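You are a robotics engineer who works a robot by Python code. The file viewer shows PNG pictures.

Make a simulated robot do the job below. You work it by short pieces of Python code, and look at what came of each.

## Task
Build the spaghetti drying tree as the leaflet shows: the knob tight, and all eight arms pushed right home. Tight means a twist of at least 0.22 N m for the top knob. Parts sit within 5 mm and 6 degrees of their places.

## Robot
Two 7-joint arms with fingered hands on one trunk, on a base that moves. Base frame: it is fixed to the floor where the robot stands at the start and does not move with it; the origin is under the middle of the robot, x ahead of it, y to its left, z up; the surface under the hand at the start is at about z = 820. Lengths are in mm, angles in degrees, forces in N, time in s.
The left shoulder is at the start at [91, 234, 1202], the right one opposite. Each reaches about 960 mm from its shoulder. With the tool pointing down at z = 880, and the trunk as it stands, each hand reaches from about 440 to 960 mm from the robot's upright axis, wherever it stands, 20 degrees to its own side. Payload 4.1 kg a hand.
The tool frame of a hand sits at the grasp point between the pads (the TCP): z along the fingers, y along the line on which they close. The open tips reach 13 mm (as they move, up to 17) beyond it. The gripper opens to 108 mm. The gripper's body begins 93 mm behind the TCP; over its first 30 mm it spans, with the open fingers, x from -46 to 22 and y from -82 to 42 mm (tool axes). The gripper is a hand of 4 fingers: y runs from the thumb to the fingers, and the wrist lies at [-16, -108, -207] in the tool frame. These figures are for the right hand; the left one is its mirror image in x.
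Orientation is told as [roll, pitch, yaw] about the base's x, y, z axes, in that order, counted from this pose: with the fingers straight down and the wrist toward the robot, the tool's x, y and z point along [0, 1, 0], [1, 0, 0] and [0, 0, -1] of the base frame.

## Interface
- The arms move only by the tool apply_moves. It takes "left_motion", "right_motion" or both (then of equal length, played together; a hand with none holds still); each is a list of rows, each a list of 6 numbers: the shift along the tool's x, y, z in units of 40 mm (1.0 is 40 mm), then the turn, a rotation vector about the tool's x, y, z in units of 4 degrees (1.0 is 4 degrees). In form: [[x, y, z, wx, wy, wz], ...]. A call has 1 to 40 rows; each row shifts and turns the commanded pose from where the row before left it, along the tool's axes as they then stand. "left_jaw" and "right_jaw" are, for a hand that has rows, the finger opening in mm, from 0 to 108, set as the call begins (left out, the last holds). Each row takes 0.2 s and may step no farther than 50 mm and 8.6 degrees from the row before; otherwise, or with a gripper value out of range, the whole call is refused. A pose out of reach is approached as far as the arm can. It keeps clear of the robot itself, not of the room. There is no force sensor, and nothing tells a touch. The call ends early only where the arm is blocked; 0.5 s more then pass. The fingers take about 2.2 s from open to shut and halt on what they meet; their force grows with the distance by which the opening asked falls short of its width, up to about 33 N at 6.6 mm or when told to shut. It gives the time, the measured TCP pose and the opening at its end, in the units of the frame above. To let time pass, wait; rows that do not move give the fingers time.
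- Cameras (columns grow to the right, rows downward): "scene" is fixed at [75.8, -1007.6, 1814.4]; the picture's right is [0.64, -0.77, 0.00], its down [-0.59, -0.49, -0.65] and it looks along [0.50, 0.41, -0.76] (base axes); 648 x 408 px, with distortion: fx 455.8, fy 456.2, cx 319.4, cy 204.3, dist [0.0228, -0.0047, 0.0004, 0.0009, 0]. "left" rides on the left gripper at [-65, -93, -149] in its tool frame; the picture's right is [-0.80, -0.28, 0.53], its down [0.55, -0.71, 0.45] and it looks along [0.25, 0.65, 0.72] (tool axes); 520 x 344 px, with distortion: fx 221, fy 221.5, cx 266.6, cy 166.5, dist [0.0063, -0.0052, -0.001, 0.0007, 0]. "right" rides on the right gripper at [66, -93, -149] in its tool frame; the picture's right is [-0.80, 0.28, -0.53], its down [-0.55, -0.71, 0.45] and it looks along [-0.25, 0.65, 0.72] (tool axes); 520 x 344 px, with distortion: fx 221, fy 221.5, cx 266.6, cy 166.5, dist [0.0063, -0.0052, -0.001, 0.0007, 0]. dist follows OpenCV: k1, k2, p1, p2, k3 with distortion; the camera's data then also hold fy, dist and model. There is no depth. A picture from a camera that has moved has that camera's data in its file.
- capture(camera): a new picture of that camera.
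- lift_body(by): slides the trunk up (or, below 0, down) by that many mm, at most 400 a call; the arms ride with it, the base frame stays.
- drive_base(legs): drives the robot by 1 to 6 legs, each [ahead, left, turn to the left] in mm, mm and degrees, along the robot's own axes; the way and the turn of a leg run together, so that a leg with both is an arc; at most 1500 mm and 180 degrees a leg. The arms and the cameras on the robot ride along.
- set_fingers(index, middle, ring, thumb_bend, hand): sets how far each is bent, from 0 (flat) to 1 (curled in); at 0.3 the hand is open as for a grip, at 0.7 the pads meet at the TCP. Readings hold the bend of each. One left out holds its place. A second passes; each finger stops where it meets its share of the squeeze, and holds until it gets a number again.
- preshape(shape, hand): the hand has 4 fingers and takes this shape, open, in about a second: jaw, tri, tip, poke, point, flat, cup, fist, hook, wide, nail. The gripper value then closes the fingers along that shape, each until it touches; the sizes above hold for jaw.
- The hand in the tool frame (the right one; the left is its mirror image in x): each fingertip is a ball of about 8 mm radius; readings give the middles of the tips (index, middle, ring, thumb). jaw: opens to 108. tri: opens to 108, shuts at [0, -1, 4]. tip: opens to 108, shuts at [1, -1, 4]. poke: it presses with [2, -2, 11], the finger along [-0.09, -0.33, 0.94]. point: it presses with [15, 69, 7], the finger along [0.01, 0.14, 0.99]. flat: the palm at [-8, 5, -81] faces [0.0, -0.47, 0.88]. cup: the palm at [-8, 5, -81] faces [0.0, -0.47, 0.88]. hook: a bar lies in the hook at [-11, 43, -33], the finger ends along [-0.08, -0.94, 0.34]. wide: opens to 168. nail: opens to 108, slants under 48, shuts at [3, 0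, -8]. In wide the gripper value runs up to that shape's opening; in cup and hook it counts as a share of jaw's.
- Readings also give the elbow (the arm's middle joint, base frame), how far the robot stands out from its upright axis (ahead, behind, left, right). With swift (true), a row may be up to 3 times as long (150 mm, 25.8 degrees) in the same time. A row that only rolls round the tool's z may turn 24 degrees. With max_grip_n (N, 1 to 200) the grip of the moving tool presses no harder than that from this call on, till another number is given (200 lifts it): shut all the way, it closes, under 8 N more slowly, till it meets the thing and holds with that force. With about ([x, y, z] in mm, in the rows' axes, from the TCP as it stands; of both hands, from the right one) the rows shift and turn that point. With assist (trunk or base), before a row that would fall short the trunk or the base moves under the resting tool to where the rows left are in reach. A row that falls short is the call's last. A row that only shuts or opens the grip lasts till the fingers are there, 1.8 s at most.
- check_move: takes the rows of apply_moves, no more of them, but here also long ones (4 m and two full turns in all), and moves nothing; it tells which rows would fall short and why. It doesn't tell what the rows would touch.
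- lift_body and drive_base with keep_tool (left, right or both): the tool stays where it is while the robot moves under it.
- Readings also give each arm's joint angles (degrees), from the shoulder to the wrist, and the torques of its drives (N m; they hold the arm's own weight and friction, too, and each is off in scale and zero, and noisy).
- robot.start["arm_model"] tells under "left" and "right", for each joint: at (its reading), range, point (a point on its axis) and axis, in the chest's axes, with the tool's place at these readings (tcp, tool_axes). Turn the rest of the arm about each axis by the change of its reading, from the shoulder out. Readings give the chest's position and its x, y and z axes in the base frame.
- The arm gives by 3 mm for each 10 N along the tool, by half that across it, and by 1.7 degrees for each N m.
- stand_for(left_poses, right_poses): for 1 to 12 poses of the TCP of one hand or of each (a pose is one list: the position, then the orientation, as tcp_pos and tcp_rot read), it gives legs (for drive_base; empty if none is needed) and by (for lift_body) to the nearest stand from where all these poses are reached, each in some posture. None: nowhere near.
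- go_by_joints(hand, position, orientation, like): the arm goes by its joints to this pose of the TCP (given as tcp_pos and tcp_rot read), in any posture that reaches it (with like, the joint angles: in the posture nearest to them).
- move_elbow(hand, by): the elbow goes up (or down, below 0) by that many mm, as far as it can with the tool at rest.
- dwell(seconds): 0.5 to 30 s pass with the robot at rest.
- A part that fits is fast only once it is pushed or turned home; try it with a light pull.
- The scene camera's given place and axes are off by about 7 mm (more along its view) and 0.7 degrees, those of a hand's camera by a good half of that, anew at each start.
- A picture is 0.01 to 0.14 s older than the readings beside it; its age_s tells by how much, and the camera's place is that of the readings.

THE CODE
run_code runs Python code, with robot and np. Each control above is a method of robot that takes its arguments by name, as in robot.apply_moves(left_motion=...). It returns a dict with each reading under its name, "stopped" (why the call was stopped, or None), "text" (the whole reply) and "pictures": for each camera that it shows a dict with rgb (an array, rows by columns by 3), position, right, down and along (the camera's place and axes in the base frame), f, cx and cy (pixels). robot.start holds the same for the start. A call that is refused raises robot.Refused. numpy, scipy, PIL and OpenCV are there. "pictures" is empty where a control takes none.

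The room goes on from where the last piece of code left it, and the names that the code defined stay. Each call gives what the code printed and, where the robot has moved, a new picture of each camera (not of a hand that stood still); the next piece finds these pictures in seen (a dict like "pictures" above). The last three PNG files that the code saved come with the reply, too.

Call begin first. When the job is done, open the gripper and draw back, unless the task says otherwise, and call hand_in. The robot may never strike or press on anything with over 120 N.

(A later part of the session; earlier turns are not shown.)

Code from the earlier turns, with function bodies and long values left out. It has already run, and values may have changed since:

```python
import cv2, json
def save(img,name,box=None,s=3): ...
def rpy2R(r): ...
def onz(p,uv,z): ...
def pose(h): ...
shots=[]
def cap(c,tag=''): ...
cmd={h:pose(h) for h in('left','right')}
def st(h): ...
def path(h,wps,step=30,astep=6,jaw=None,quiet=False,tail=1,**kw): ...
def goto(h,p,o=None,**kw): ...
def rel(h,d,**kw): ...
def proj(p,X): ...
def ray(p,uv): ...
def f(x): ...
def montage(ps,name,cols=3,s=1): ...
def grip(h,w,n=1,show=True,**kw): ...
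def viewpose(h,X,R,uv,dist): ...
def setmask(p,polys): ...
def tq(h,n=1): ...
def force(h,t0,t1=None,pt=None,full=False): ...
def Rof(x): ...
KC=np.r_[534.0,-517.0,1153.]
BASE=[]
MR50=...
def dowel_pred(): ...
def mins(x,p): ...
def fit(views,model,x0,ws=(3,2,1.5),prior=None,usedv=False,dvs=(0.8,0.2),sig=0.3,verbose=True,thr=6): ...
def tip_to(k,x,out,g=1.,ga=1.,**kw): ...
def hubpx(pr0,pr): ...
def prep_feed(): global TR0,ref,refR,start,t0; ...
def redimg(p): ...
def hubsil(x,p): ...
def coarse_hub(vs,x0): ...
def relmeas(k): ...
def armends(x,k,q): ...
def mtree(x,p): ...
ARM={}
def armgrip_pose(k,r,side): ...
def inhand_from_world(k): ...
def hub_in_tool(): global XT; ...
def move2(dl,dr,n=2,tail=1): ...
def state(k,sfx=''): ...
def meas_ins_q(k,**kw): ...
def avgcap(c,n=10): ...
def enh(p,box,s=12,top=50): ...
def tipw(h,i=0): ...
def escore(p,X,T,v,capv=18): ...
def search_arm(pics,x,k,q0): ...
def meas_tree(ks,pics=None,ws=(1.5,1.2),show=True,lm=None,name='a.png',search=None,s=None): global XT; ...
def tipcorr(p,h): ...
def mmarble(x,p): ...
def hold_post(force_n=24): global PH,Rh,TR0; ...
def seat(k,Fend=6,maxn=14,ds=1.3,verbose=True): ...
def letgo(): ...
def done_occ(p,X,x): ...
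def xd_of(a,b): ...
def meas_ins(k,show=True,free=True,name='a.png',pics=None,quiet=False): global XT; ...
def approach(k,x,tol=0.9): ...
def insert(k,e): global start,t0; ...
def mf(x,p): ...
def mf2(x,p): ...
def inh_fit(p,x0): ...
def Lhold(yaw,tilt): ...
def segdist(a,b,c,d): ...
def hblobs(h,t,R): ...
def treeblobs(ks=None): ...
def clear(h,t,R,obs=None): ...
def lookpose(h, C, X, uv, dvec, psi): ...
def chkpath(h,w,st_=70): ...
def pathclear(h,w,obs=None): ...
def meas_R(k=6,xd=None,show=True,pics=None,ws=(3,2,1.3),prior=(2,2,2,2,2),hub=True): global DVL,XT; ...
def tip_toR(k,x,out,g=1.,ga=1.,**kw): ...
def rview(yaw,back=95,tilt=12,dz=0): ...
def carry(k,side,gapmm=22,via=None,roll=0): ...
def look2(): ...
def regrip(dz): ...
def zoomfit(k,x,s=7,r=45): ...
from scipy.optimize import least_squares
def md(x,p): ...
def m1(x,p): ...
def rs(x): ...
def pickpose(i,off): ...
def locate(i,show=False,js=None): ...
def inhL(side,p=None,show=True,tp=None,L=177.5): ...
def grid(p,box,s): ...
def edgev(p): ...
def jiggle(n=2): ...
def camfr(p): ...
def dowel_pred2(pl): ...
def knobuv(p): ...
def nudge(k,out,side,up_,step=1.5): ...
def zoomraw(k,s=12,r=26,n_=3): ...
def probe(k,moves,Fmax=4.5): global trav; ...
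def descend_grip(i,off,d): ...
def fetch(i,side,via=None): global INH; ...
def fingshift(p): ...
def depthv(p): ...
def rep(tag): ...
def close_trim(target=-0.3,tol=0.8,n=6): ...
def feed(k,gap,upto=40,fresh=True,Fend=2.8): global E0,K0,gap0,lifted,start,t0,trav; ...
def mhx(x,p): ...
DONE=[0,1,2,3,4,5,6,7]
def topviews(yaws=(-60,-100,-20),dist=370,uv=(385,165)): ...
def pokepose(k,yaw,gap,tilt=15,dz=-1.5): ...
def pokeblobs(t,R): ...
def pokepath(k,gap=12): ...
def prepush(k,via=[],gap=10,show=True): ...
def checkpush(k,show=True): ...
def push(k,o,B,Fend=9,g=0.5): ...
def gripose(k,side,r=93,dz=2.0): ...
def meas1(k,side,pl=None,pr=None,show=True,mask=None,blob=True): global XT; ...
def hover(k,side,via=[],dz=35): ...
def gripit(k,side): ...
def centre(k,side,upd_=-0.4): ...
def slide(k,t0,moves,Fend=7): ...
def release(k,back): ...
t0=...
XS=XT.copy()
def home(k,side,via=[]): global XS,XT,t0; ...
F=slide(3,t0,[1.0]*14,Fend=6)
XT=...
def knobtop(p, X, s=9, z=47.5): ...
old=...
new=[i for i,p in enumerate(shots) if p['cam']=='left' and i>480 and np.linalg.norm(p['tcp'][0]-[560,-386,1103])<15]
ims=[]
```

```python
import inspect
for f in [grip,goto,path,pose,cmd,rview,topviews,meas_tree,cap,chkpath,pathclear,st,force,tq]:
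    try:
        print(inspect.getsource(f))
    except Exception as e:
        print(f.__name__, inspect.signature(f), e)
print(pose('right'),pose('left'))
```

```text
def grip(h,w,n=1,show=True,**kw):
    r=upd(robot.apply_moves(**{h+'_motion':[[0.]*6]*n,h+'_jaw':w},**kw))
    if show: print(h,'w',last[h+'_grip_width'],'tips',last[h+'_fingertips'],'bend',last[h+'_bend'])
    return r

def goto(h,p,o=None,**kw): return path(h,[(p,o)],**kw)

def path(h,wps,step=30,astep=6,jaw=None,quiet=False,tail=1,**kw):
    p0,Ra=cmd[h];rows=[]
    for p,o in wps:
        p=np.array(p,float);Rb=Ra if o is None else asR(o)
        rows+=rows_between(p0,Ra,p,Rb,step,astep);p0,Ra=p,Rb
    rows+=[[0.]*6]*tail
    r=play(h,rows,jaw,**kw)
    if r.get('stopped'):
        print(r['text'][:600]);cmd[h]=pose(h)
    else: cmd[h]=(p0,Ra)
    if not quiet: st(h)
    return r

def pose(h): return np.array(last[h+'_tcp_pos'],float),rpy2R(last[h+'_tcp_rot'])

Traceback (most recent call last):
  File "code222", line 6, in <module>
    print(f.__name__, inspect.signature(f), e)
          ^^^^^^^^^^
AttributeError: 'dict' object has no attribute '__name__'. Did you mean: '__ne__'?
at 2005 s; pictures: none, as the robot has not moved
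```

```python
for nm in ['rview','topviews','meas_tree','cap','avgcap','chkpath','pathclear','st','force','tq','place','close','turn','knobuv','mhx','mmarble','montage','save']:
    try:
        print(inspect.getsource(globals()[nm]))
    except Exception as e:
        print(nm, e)
print(pose('right'),pose('left'))
print(cmd)
```

```text
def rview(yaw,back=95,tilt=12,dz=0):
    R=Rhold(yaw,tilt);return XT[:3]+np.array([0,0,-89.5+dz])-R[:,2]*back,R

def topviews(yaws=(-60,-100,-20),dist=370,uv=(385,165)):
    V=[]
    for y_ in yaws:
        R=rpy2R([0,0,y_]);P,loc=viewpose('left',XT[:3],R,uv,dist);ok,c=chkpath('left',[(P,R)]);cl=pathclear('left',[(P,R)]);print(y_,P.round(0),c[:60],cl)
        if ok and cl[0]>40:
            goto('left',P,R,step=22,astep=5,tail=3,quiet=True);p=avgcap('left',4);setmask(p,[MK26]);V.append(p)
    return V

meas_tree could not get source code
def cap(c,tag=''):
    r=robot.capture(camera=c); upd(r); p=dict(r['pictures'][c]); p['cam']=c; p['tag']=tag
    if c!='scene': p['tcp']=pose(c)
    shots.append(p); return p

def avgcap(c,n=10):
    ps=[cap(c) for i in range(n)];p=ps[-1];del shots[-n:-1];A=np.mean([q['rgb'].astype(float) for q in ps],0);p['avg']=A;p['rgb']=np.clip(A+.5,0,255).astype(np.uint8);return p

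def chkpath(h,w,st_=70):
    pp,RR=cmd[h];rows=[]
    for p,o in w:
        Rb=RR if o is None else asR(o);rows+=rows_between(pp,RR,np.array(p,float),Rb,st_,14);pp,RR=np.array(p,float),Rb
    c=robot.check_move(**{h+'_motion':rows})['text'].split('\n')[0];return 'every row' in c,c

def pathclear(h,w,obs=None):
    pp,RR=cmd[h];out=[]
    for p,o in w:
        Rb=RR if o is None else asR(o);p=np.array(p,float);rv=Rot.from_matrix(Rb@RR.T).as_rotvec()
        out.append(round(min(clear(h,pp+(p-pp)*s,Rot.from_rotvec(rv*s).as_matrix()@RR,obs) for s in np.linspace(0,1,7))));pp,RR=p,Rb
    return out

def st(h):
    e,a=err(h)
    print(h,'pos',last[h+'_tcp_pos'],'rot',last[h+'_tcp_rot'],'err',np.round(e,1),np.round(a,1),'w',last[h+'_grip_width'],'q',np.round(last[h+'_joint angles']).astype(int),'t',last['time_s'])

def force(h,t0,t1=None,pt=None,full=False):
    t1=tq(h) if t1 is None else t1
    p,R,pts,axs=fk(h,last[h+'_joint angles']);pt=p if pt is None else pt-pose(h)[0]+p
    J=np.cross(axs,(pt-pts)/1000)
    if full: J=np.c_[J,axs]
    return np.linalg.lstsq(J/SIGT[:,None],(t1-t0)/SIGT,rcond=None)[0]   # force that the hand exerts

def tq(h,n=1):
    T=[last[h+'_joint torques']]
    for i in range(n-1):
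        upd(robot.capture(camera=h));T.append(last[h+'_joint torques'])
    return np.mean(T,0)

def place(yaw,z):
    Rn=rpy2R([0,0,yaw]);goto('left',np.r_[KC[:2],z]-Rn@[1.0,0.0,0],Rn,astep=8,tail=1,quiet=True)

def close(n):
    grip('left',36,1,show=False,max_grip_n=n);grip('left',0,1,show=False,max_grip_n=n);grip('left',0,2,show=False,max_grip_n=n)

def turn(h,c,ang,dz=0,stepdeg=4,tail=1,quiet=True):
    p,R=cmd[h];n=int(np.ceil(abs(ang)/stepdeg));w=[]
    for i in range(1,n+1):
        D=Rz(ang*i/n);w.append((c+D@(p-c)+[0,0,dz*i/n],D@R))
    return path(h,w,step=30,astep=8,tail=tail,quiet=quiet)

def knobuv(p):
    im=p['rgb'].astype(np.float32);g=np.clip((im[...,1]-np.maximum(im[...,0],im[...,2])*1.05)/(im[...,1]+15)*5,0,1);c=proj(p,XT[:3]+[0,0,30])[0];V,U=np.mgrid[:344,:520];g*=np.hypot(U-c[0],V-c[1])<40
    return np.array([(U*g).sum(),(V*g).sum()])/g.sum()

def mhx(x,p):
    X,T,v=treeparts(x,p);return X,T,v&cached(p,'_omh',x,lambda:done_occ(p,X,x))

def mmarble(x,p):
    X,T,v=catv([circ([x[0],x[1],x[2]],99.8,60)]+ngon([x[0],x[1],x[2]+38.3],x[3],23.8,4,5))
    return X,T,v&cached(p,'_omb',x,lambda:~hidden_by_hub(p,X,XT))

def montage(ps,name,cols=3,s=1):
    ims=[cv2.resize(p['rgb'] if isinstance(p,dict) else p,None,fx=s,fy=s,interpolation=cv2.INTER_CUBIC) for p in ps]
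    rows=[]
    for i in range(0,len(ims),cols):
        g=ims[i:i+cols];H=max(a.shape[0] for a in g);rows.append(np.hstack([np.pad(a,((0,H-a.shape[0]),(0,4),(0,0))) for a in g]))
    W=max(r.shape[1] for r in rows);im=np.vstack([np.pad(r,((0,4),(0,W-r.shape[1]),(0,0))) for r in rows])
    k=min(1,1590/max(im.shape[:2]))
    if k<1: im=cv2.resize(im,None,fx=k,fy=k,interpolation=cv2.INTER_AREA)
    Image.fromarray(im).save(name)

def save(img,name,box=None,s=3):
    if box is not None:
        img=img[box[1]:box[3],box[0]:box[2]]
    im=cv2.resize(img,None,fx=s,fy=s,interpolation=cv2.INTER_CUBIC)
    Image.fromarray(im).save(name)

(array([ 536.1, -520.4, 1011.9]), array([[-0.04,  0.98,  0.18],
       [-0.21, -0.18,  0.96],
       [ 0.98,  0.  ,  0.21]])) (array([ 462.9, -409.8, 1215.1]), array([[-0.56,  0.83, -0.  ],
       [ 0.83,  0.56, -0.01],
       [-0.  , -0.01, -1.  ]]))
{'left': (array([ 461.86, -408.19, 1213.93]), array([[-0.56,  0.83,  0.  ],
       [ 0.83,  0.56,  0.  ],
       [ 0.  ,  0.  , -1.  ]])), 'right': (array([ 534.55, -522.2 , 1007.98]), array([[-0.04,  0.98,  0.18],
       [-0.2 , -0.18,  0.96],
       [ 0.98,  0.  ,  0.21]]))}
at 2005 s; pictures: none, as the robot has not moved
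```

```python
ps_=avgcap('scene',4);pl_=avgcap('left',3);pr_=avgcap('right',3)
save(ps_['rgb'],'s.png',s=2);montage([pl_,pr_],'m.png',2,1.5)
st('left');st('right')
```

```text
left pos [462.9, -409.8, 1215.1] rot [-0.1, 0.4, 34.2] err [ 1.  -1.6  1.2] [-0.3  0.3  0.1] w 27.4 q [127  35 -92 126 104 -94 158] t 2005.4
right pos [536.1, -520.4, 1011.9] rot [102.1, -0.1, -10.4] err [1.5 1.8 3.9] [ 0.1 -0.1  0.1] w 16.4 q [  8  29 -14 108 115 -32  20] t 2005.4
at 2005 s; pictures: s.png, m.png
```

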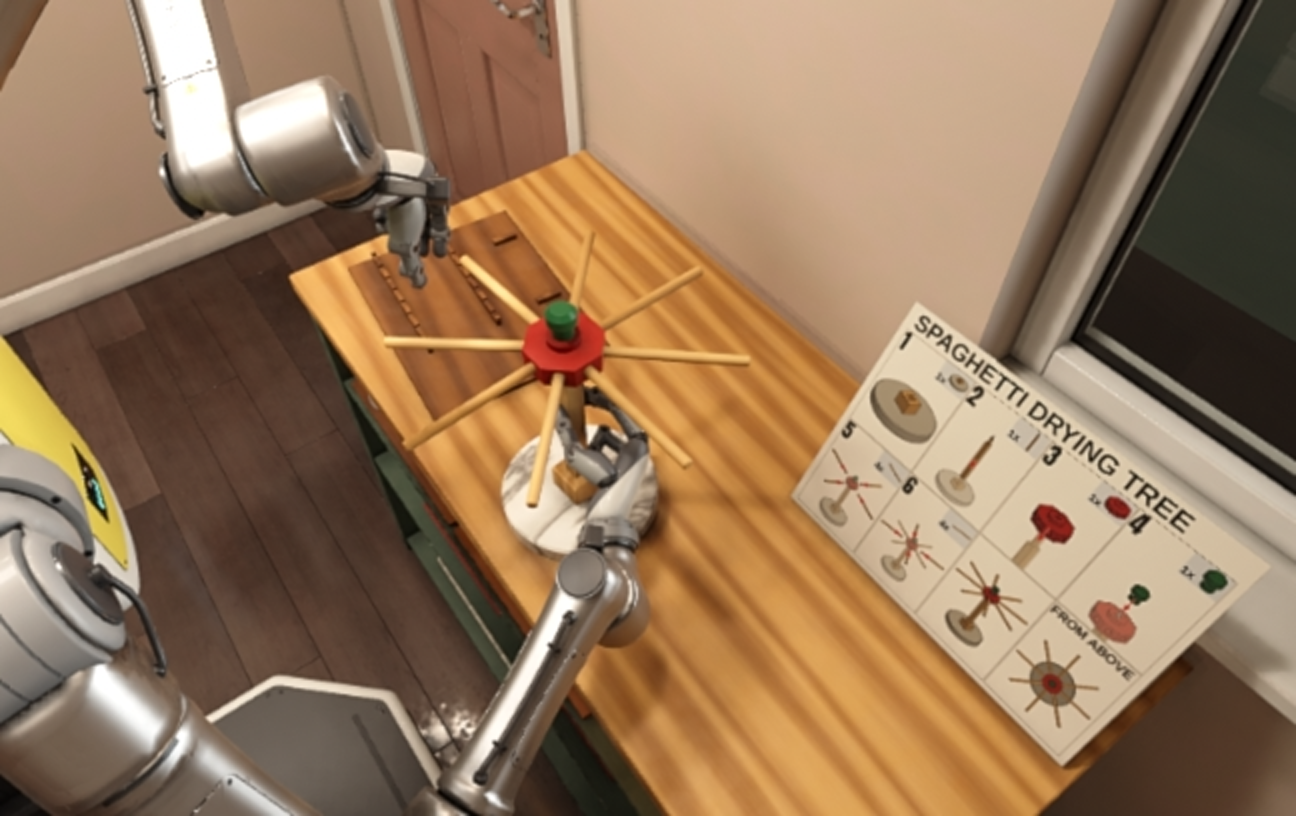

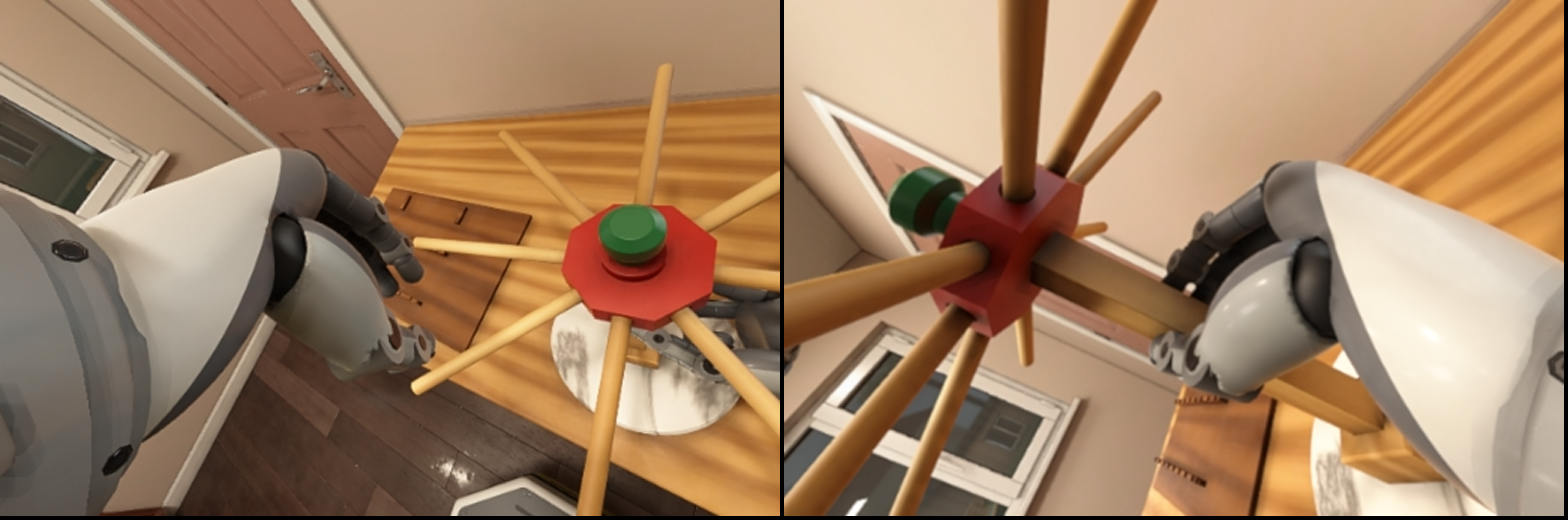

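```python
grip('right',24,3,max_grip_n=8);st('right')
grip('right',55,3);st('right')
pr1=avgcap('right',3);pl1=avgcap('left',3)
montage([pl_,pr_,pl1,pr1],'m.png',2,1.5)
for b in (80,160,250):
    P,R=rview(-10.5,b,dz=-14);print(b,P.round(0))
w=[rview(-10.5,b,dz=-14) for b in (40,80,160,250)]
print(chkpath('right',w),pathclear('right',w))
```

```text
right w 26.1 tips [[9.6, 19.1, 3.6], [-8.9, 21.2, 3.5], [-27.1, -6.5, -61.0], [-1.2, -20.2, 3.7]] bend [0.62, 0.62, 0.95, 0.6]
right pos [535.9, -520.4, 1011.9] rot [102.1, -0.1, -10.4] err [1.3 1.8 3.9] [ 0.1 -0.1  0.1] w 26.1 q [  8  29 -14 108 115 -32  20] t 2007.1
right w 53.6 tips [[9.0, 34.9, 4.2], [-8.8, 35.1, 3.9], [-27.0, -7.7, -59.8], [-3.1, -34.5, 3.2]] bend [0.5, 0.5, 0.95, 0.52]
right pos [535.9, -520.4, 1012.0] rot [102.1, -0.1, -10.4] err [1.3 1.8 4. ] [ 0.1 -0.1  0.1] w 53.6 q [  8  29 -14 108 115 -32  20] t 2008.5
80 [ 520. -596.  995.]
160 [ 505. -673.  978.]
250 [ 489. -760.  959.]
(True, 'every row is in reach') [-14, 5, 41, 95]
at 2009 s; pictures: scene, right, m.png
```

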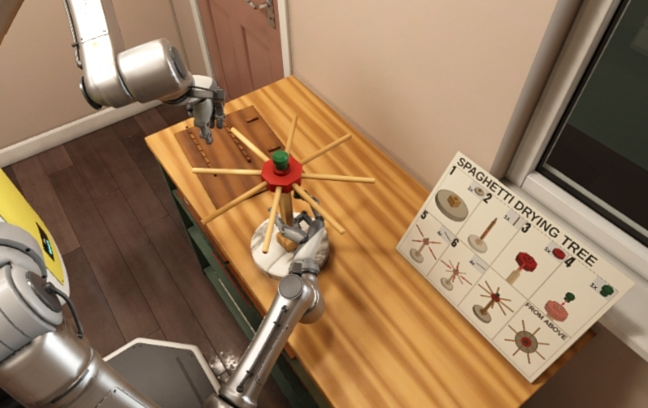

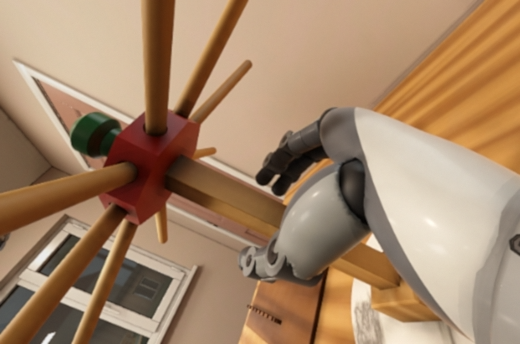

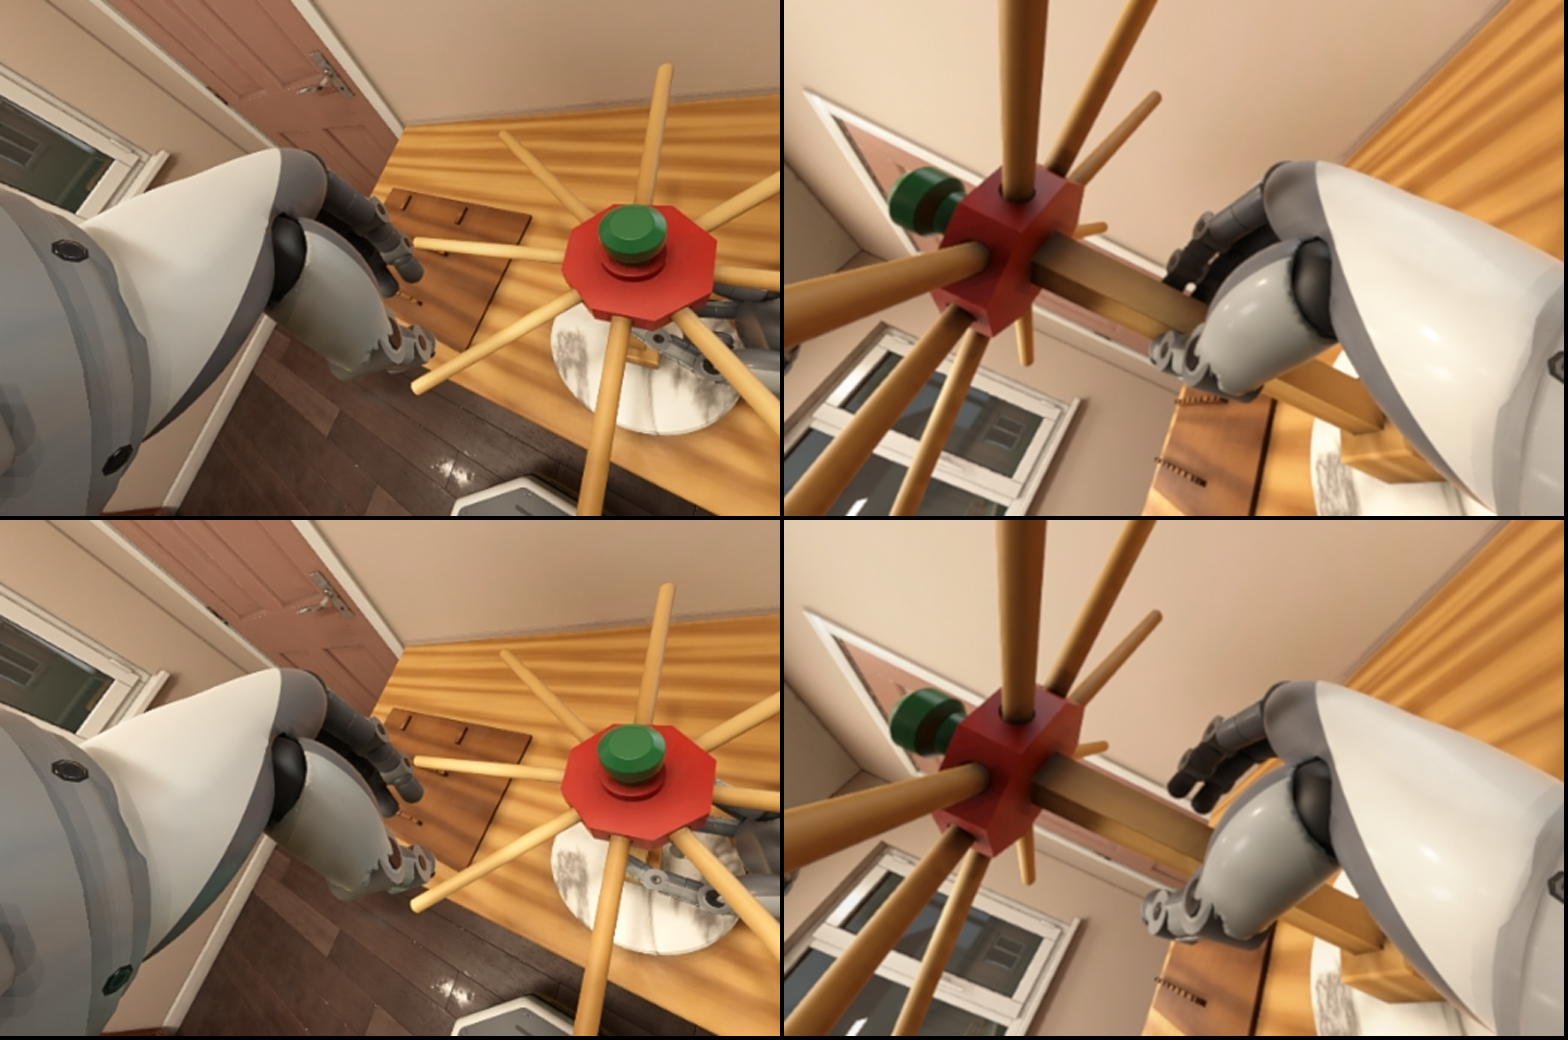

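```python
p0,R0=cmd['right'];VR=[]
for b in (80,160,250):
    goto('right',p0-R0[:,2]*b,R0,step=12 if b==80 else 20,tail=3)
    VR.append(avgcap('right',4))
montage(VR,'m.png',2,1.5)
```

```text
right pos [520.0, -597.3, 993.7] rot [102.0, -0.1, -10.4] err [-0.3  1.8  2.4] [101.7  -9.3  -7.4] w 53.6 q [  6  30  -4 100 123 -44  14] t 2010.6
right pos [505.0, -673.1, 978.6] rot [102.0, -0.1, -10.4] err [-1.   3.   3.9] [101.7  -9.3  -7.4] w 53.6 q [  7  32   3  90 129 -56   9] t 2012.3
right pos [490.2, -760.2, 959.0] rot [102.1, -0.1, -10.4] err [0.2 2.4 3. ] [101.8  -9.3  -7.4] w 53.6 q [ 10  35   9  74 132 -70   5] t 2014.1
at 2014 s; pictures: scene, right, m.png
```

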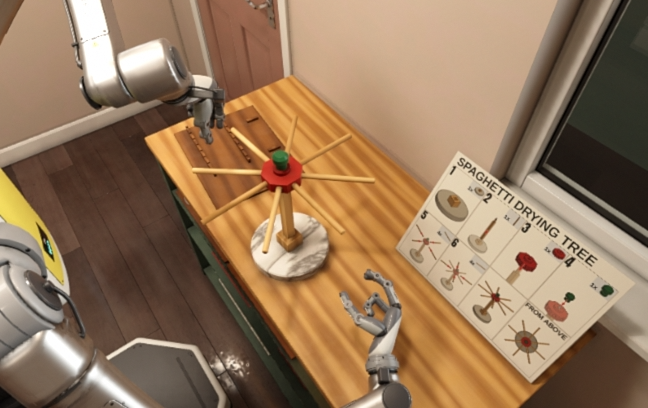

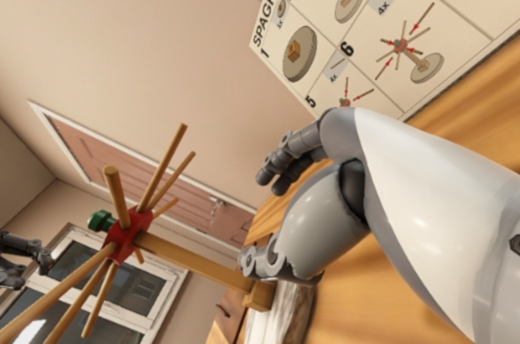

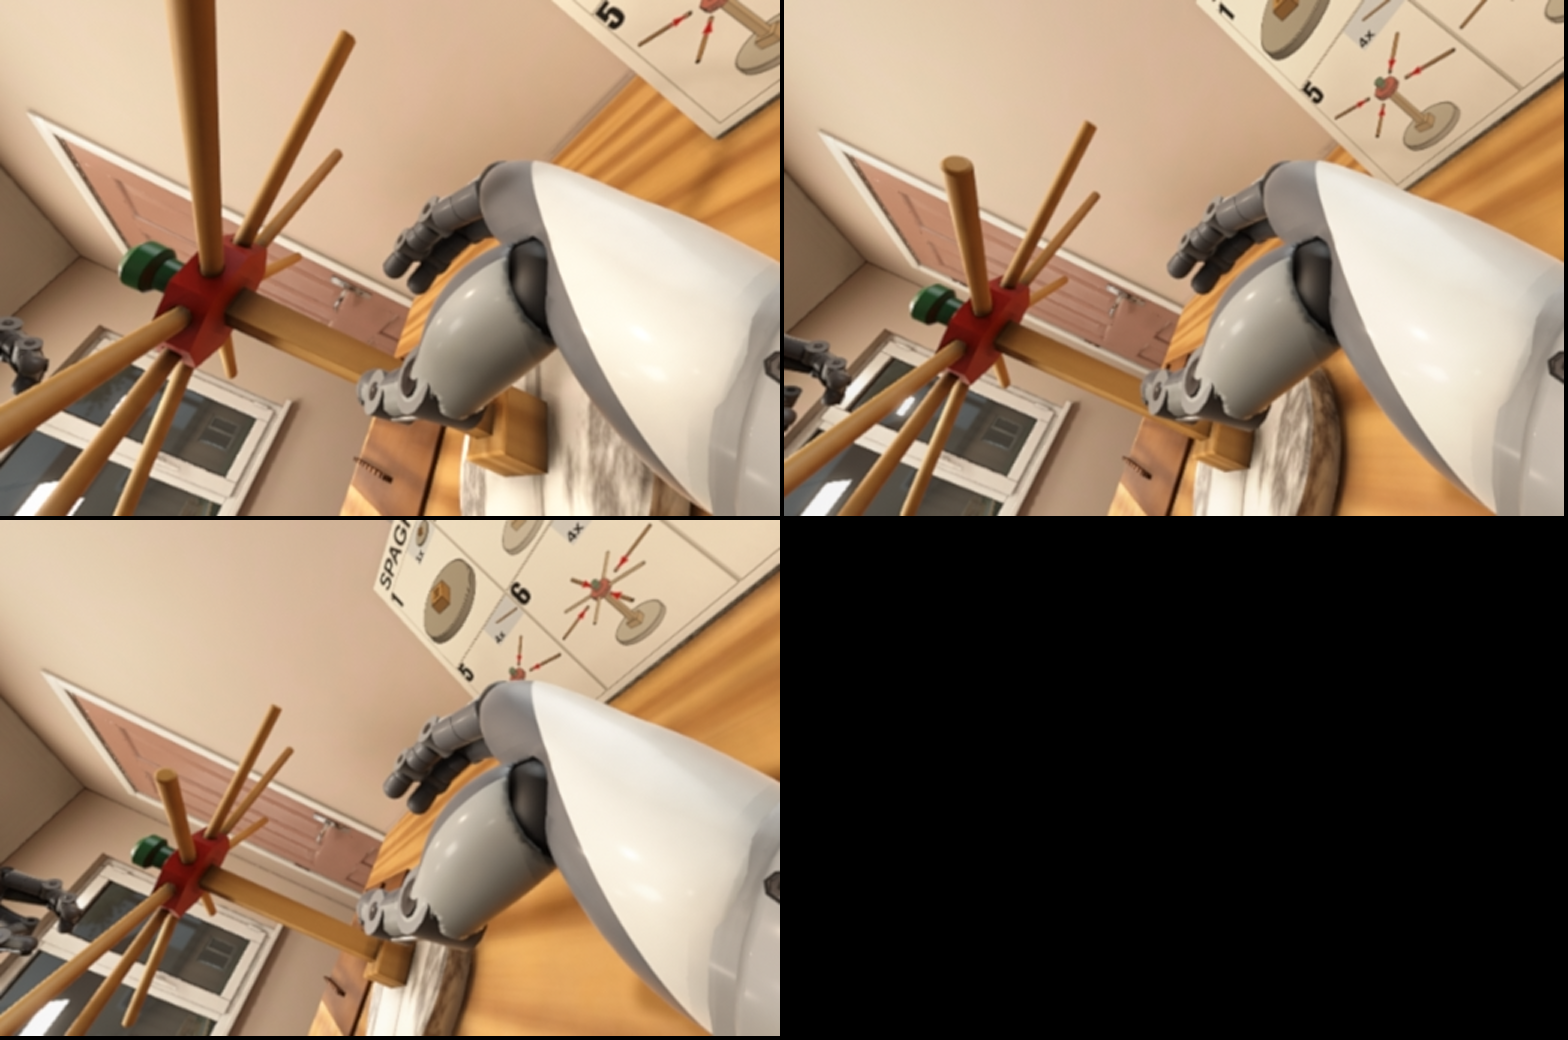

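```python
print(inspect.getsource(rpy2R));print(R0)
R0=np.array([[0,1,0],[1,0,0],[0,0,-1.]]).T
print(R0);st('right');st('left')
import types
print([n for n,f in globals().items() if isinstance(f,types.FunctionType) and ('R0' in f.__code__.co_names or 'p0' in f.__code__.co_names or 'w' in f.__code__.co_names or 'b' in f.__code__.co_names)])
```

```text
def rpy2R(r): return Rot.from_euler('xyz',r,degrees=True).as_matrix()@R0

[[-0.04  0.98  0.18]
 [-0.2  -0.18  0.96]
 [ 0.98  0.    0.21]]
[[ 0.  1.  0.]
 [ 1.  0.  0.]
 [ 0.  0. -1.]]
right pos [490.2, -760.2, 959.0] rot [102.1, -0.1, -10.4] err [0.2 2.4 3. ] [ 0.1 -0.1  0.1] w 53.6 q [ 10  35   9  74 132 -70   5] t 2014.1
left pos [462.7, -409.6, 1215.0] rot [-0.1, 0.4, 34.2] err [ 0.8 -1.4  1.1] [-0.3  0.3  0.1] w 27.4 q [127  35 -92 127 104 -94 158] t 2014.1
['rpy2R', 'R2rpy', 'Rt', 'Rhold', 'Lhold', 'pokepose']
at 2014 s; pictures: none, as the robot has not moved
```

```python
for p in VR: p['tcp']=(p['tcp'][0],pose('right')[1])
Pl,Rl=cmd['left']
goto('left',Pl+[0,0,40],Rl,step=20,tail=1)
for y_ in (20,-20,-60,-100):
    R_=rpy2R([0,0,y_]);P_,loc=viewpose('left',XT[:3],R_,(385,165),370);print(y_,P_.round(0))
```

```text
left pos [464.1, -412.0, 1254.8] rot [0.0, 0.4, 34.2] err [ 2.2 -3.8  0.9] [-0.2  0.3  0.1] w 27.4 q [129  37 -90 124 108 -97 154] t 2015.1
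20 [ 436. -426. 1291.]
-20 [ 519. -385. 1291.]
-60 [ 609. -407. 1291.]
-100 [ 664. -481. 1291.]
at 2015 s; pictures: scene, left
```

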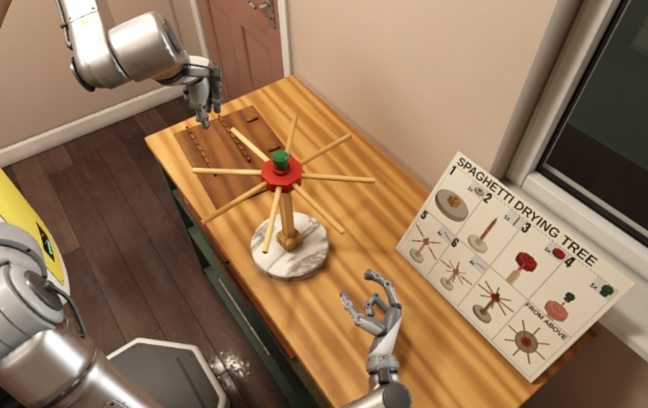

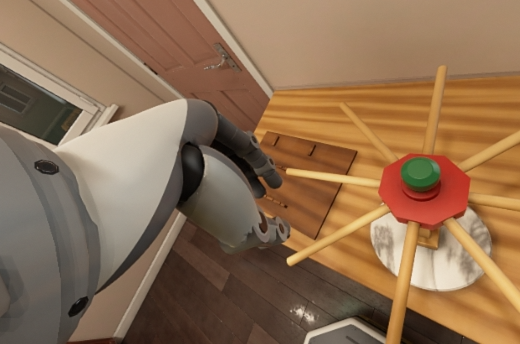

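```python
V=topviews((20,-20,-60,-100))
st('left')
montage(V,'m.png',2,1.5)
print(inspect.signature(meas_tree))
```

```text
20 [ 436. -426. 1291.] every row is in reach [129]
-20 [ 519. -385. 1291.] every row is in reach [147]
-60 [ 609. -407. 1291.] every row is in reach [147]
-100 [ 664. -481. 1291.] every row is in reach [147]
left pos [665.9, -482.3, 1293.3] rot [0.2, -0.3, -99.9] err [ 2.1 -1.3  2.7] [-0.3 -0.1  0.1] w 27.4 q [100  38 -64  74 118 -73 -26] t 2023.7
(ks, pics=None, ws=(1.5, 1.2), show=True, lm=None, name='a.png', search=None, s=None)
at 2024 s; pictures: scene, left, m.png
```

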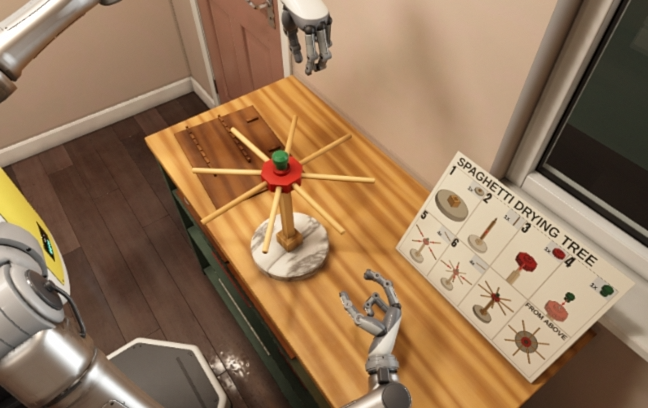

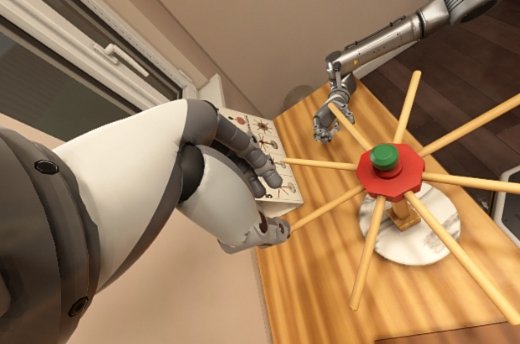

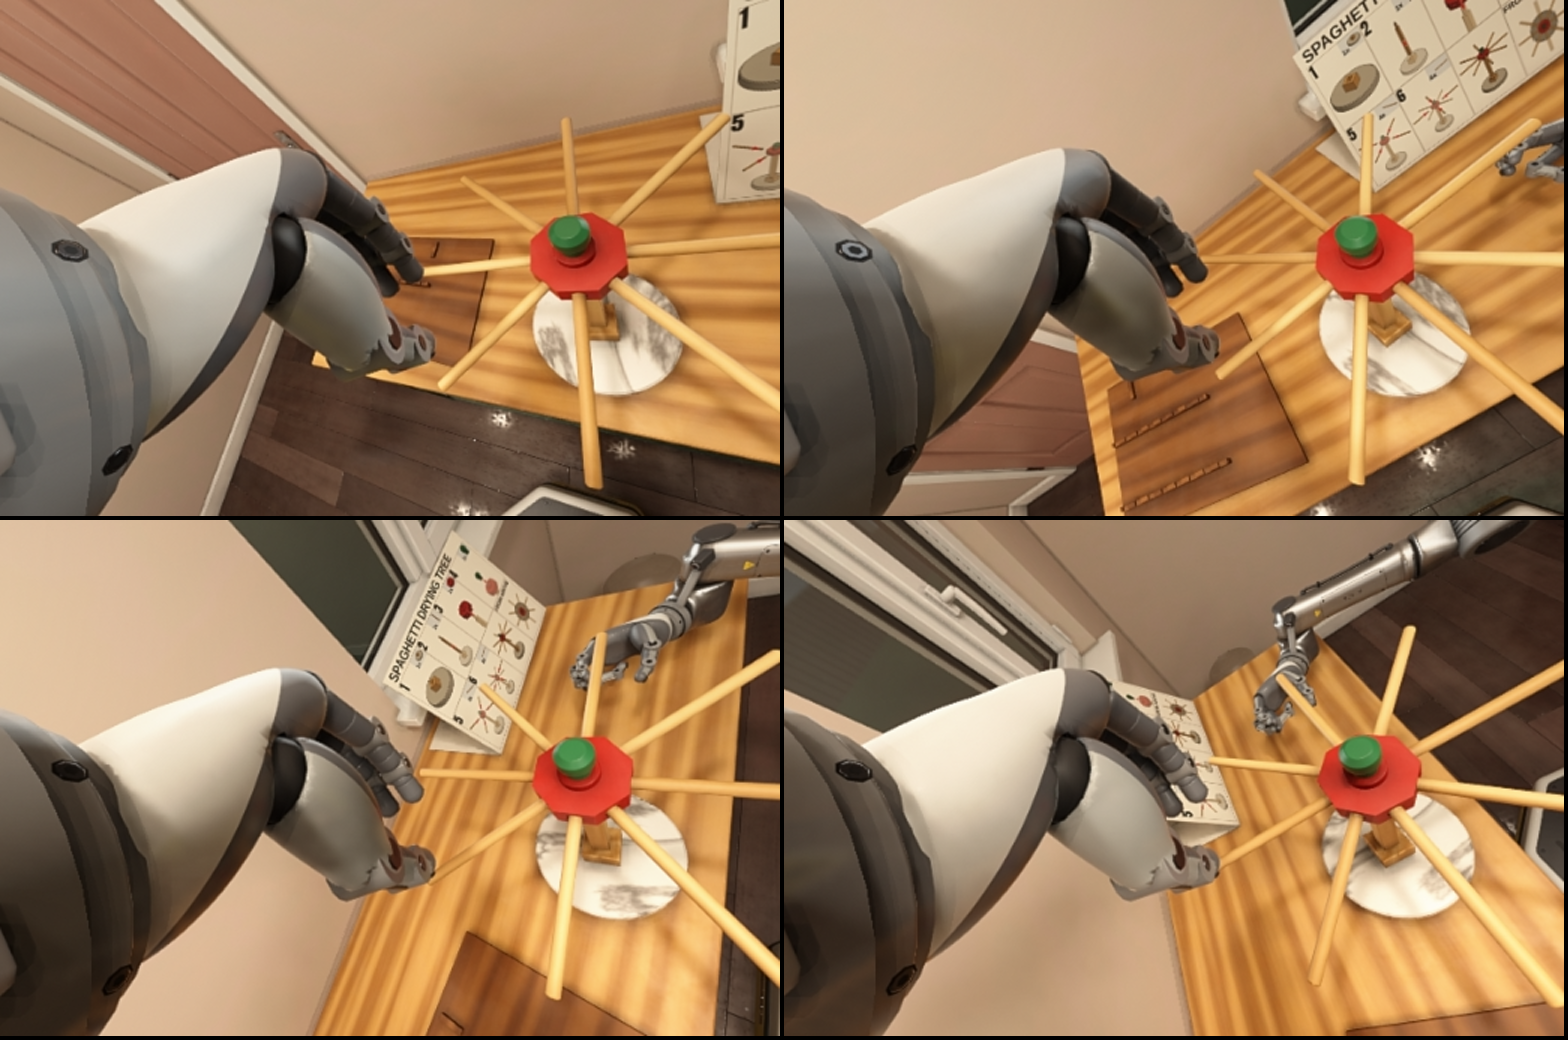

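```python
print('before',XT.round(1),{k:np.round(v,1).tolist() for k,v in ARM.items()} if isinstance(ARM,dict) else ARM)
setmask(VR[1],[MR50])
out=meas_tree(DONE,pics=V+[VR[1]])
print('after',XT.round(1),{k:np.round(v,1).tolist() for k,v in ARM.items()} if isinstance(ARM,dict) else ARM)
```

```text
before [ 534.  -519.2 1114.9    0.2   -0.3  -11. ] {2: [23.3, 0.0, -1.9], 6: [23.3, 0.0, -1.9], 0: [23.3, 0.0, -1.9], 4: [23.3, 0.0, -1.9], 3: [23.3, 0.0, -1.9], 7: [23.3, 0.0, -1.9], 5: [23.3, 0.0, -1.9], 1: [23.3, 0.0, -1.9]}
hub [ 534.5 -519.4 1113.4    0.3   -0.2  -11.3] [(318, 0.28), (348, 0.25), (324, 0.29), (330, 0.3), (330, 0.12)]
  arm 0 depth, side deg, up deg [25.1  0.8 -2. ] sd [0.3 0.1 0.1]
  arm 1 depth, side deg, up deg [24.2 -1.2 -2.4] sd [0.2 0.1 0.1]
  arm 2 depth, side deg, up deg [23.   0.7 -2.5] sd [0.1 0.1 0.1]
  arm 3 depth, side deg, up deg [22.4  0.2 -1.5] sd [0.2 0.1 0.1]
  arm 4 depth, side deg, up deg [21.9  0.2 -1.4] sd [0.1 0.1 0.1]
  arm 5 depth, side deg, up deg [23.6 -1.2 -1.6] sd [0.4 0.1 0.1]
  arm 6 depth, side deg, up deg [24.7  0.8 -1.5] sd [0.2 0.1 0.1]
  arm 7 depth, side deg, up deg [24.5  0.4 -1.7] sd [0.2 0.1 0.1]
after [ 534.5 -519.4 1113.4    0.3   -0.2  -11.3] {2: [23.0, 0.7, -2.5], 6: [24.7, 0.8, -1.5], 0: [25.1, 0.8, -2.0], 4: [21.9, 0.2, -1.4], 3: [22.4, 0.2, -1.5], 7: [24.5, 0.4, -1.7], 5: [23.6, -1.2, -1.6], 1: [24.2, -1.2, -2.4]}
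at 2024 s; pictures: a.png
```

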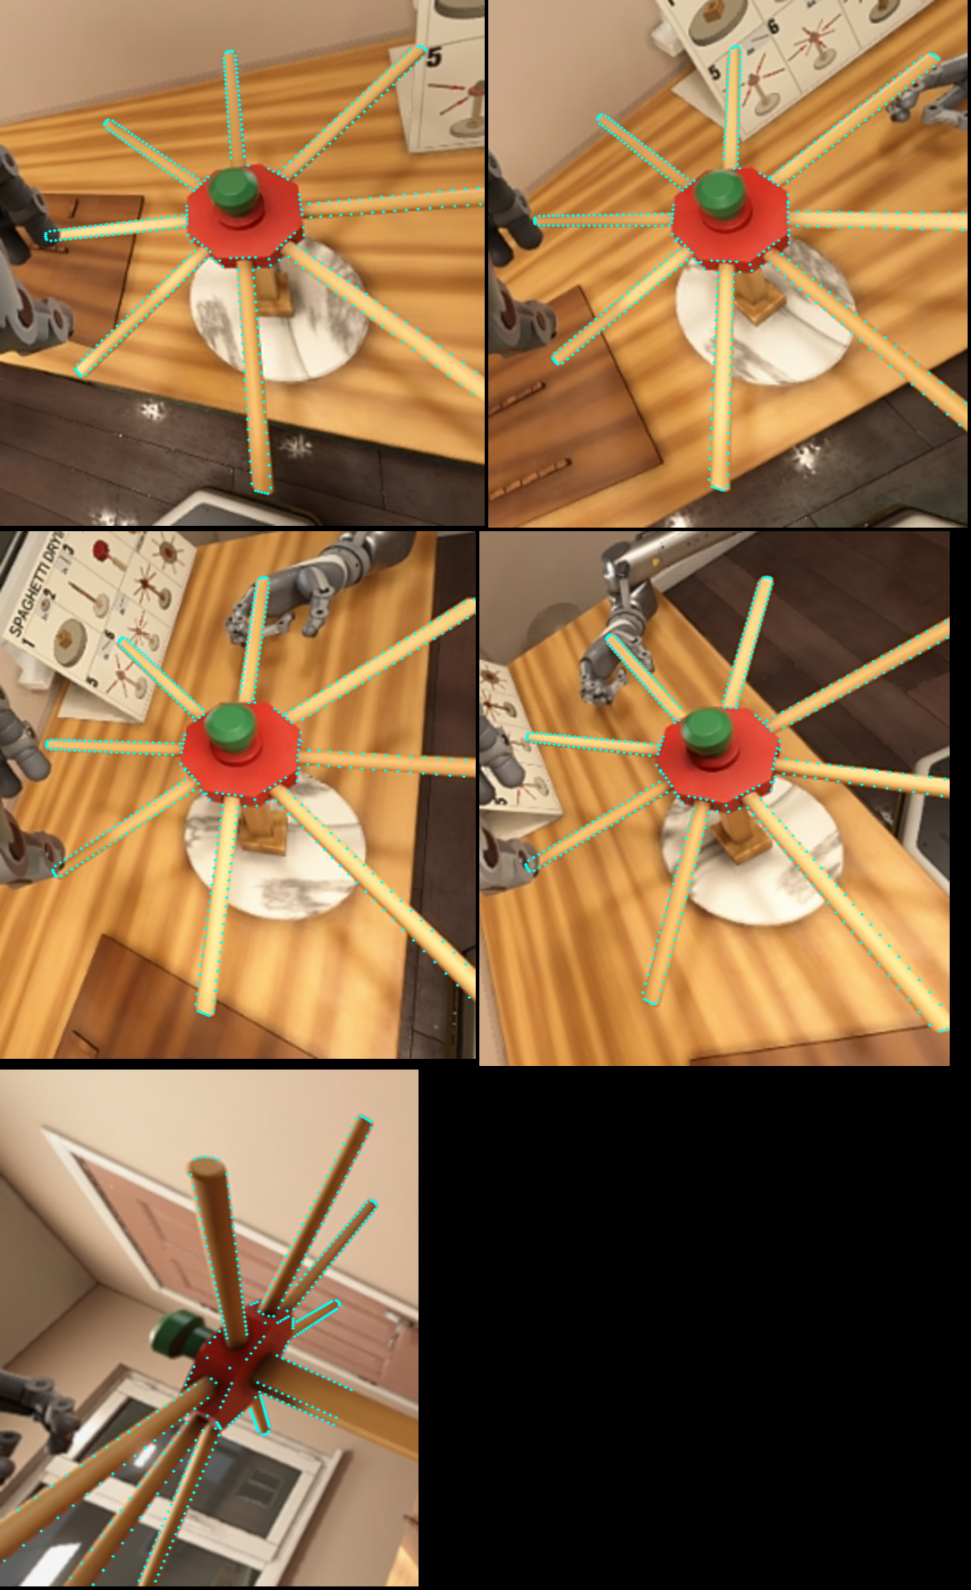

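```python
print(len(shots))
LC=np.array([665,-930,900.])
c_=[]
for i,p in enumerate(shots):
    if p['cam']=='scene': continue
    o=np.array(p['position']);d=np.linalg.norm(LC-o);u=proj(p,LC)[0]
    if d<450 and (LC-o)@np.array(p['along'])>0 and 0<u[0]<520 and 0<u[1]<344: c_.append((round(d),i,p['cam'],u.round(0).tolist()))
print(sorted(c_)[:15])
ps_=avgcap('scene',8);save(ps_['rgb'],'s.png',box=(385,140,645,395),s=5)
```

```text
701
[(307, 3, 'right', [114.0, 179.0]), (310, 696, 'right', [429.0, 7.0]), (345, 4, 'right', [24.0, 198.0]), (360, 369, 'right', [374.0, 55.0]), (360, 370, 'right', [373.0, 56.0]), (368, 371, 'right', [354.0, 73.0]), (368, 372, 'right', [355.0, 73.0]), (369, 368, 'right', [357.0, 73.0]), (418, 366, 'right', [306.0, 119.0]), (427, 367, 'right', [333.0, 82.0]), (428, 2, 'right', [205.0, 193.0]), (437, 362, 'right', [328.0, 156.0]), (437, 365, 'right', [328.0, 156.0]), (440, 31, 'right', [417.0, 234.0]), (440, 33, 'right', [417.0, 234.0])]
at 2024 s; pictures: s.png
```

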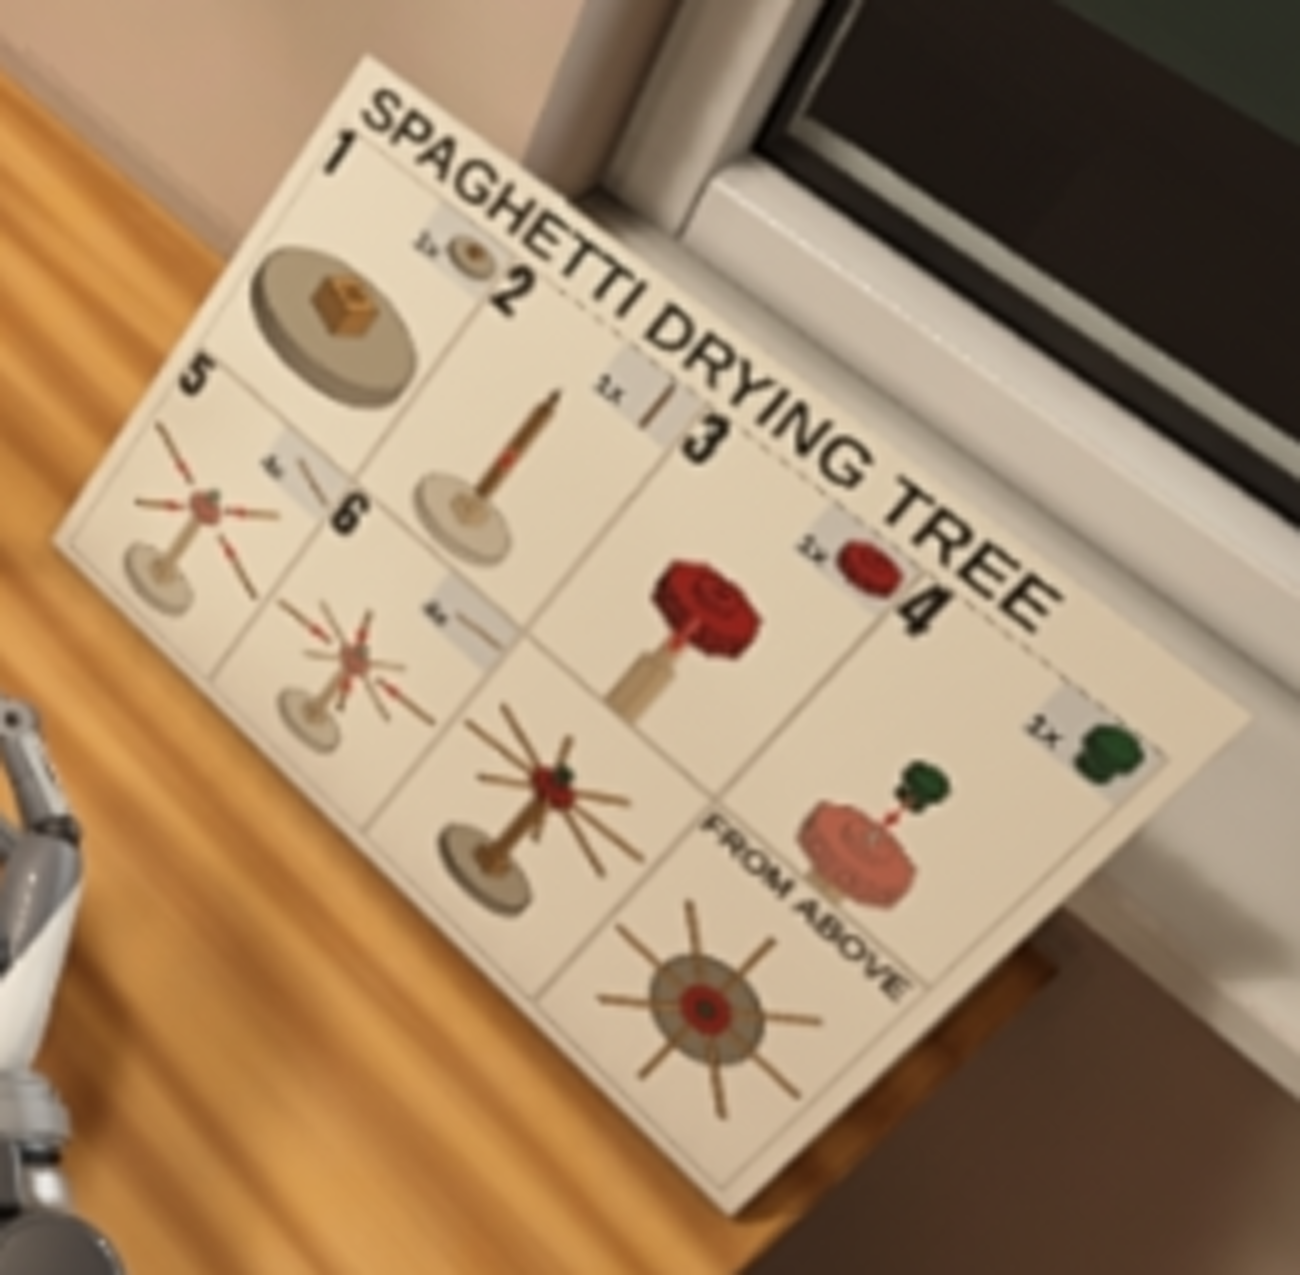

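```python
cs=np.array([[365,53],[1252,715],[735,1218],[52,540]])/5+[385,140]-0.4
BL=onz(ps_,cs[3],822);BR=onz(ps_,cs[2],822);print(BL,BR,np.linalg.norm(BL-BR))
ex=(BR-BL)/np.linalg.norm(BR-BL)
def inplane(uv,P0):
    o,d=ray(ps_,uv);return o+d*((P0-o)@ex)/(d@ex)
def resl(x):
    W=np.linalg.norm(BR-BL);nh=np.cross([0,0,1],ex);ey=np.cos(np.radians(x[1]))*np.array([0,0,1])+np.sin(np.radians(x[1]))*nh
    return (proj(ps_,np.array([BL+ey*x[0],BR+ey*x[0]]))-cs[:2]).ravel()
s_=least_squares(resl,[280,20]);print(s_.x,s_.fun)
nh=np.cross([0,0,1],ex);ey=np.cos(np.radians(s_.x[1]))*np.array([0,0,1])+np.sin(np.radians(s_.x[1]))*nh;LH=s_.x[0];LN=np.cross(ex,ey);print(ex,ey,LN,BL+ey*LH,BR+ey*LH)
def onleaf(p,uv):
    o,d=ray(p,uv);return o+d*((BL-o)@LN)/(d@LN)
FA=onleaf(ps_,np.array([706,1008])/5+[385,140]-.4);F7=onleaf(ps_,np.array([540,810])/5+[385,140]-.4);print(FA,F7)
montage([shots[3],shots[2],shots[369],shots[371]],'m.png',2,1.5)
```

```text
[ 733.12 -719.77  822.  ] [  626.46 -1136.15   822.  ] 429.8268159322498
[304.65  28.72] [-0.34  0.34  1.32  0.87]
[-0.25 -0.97 -0.  ] [ 0.47 -0.12  0.88] [-0.85  0.22  0.48] [ 874.92 -756.09 1089.18] [  768.26 -1172.48  1089.18]
[  671.74 -1083.93   878.41] [ 703.89 -988.41  891.99]
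at 2024 s; pictures: m.png
```

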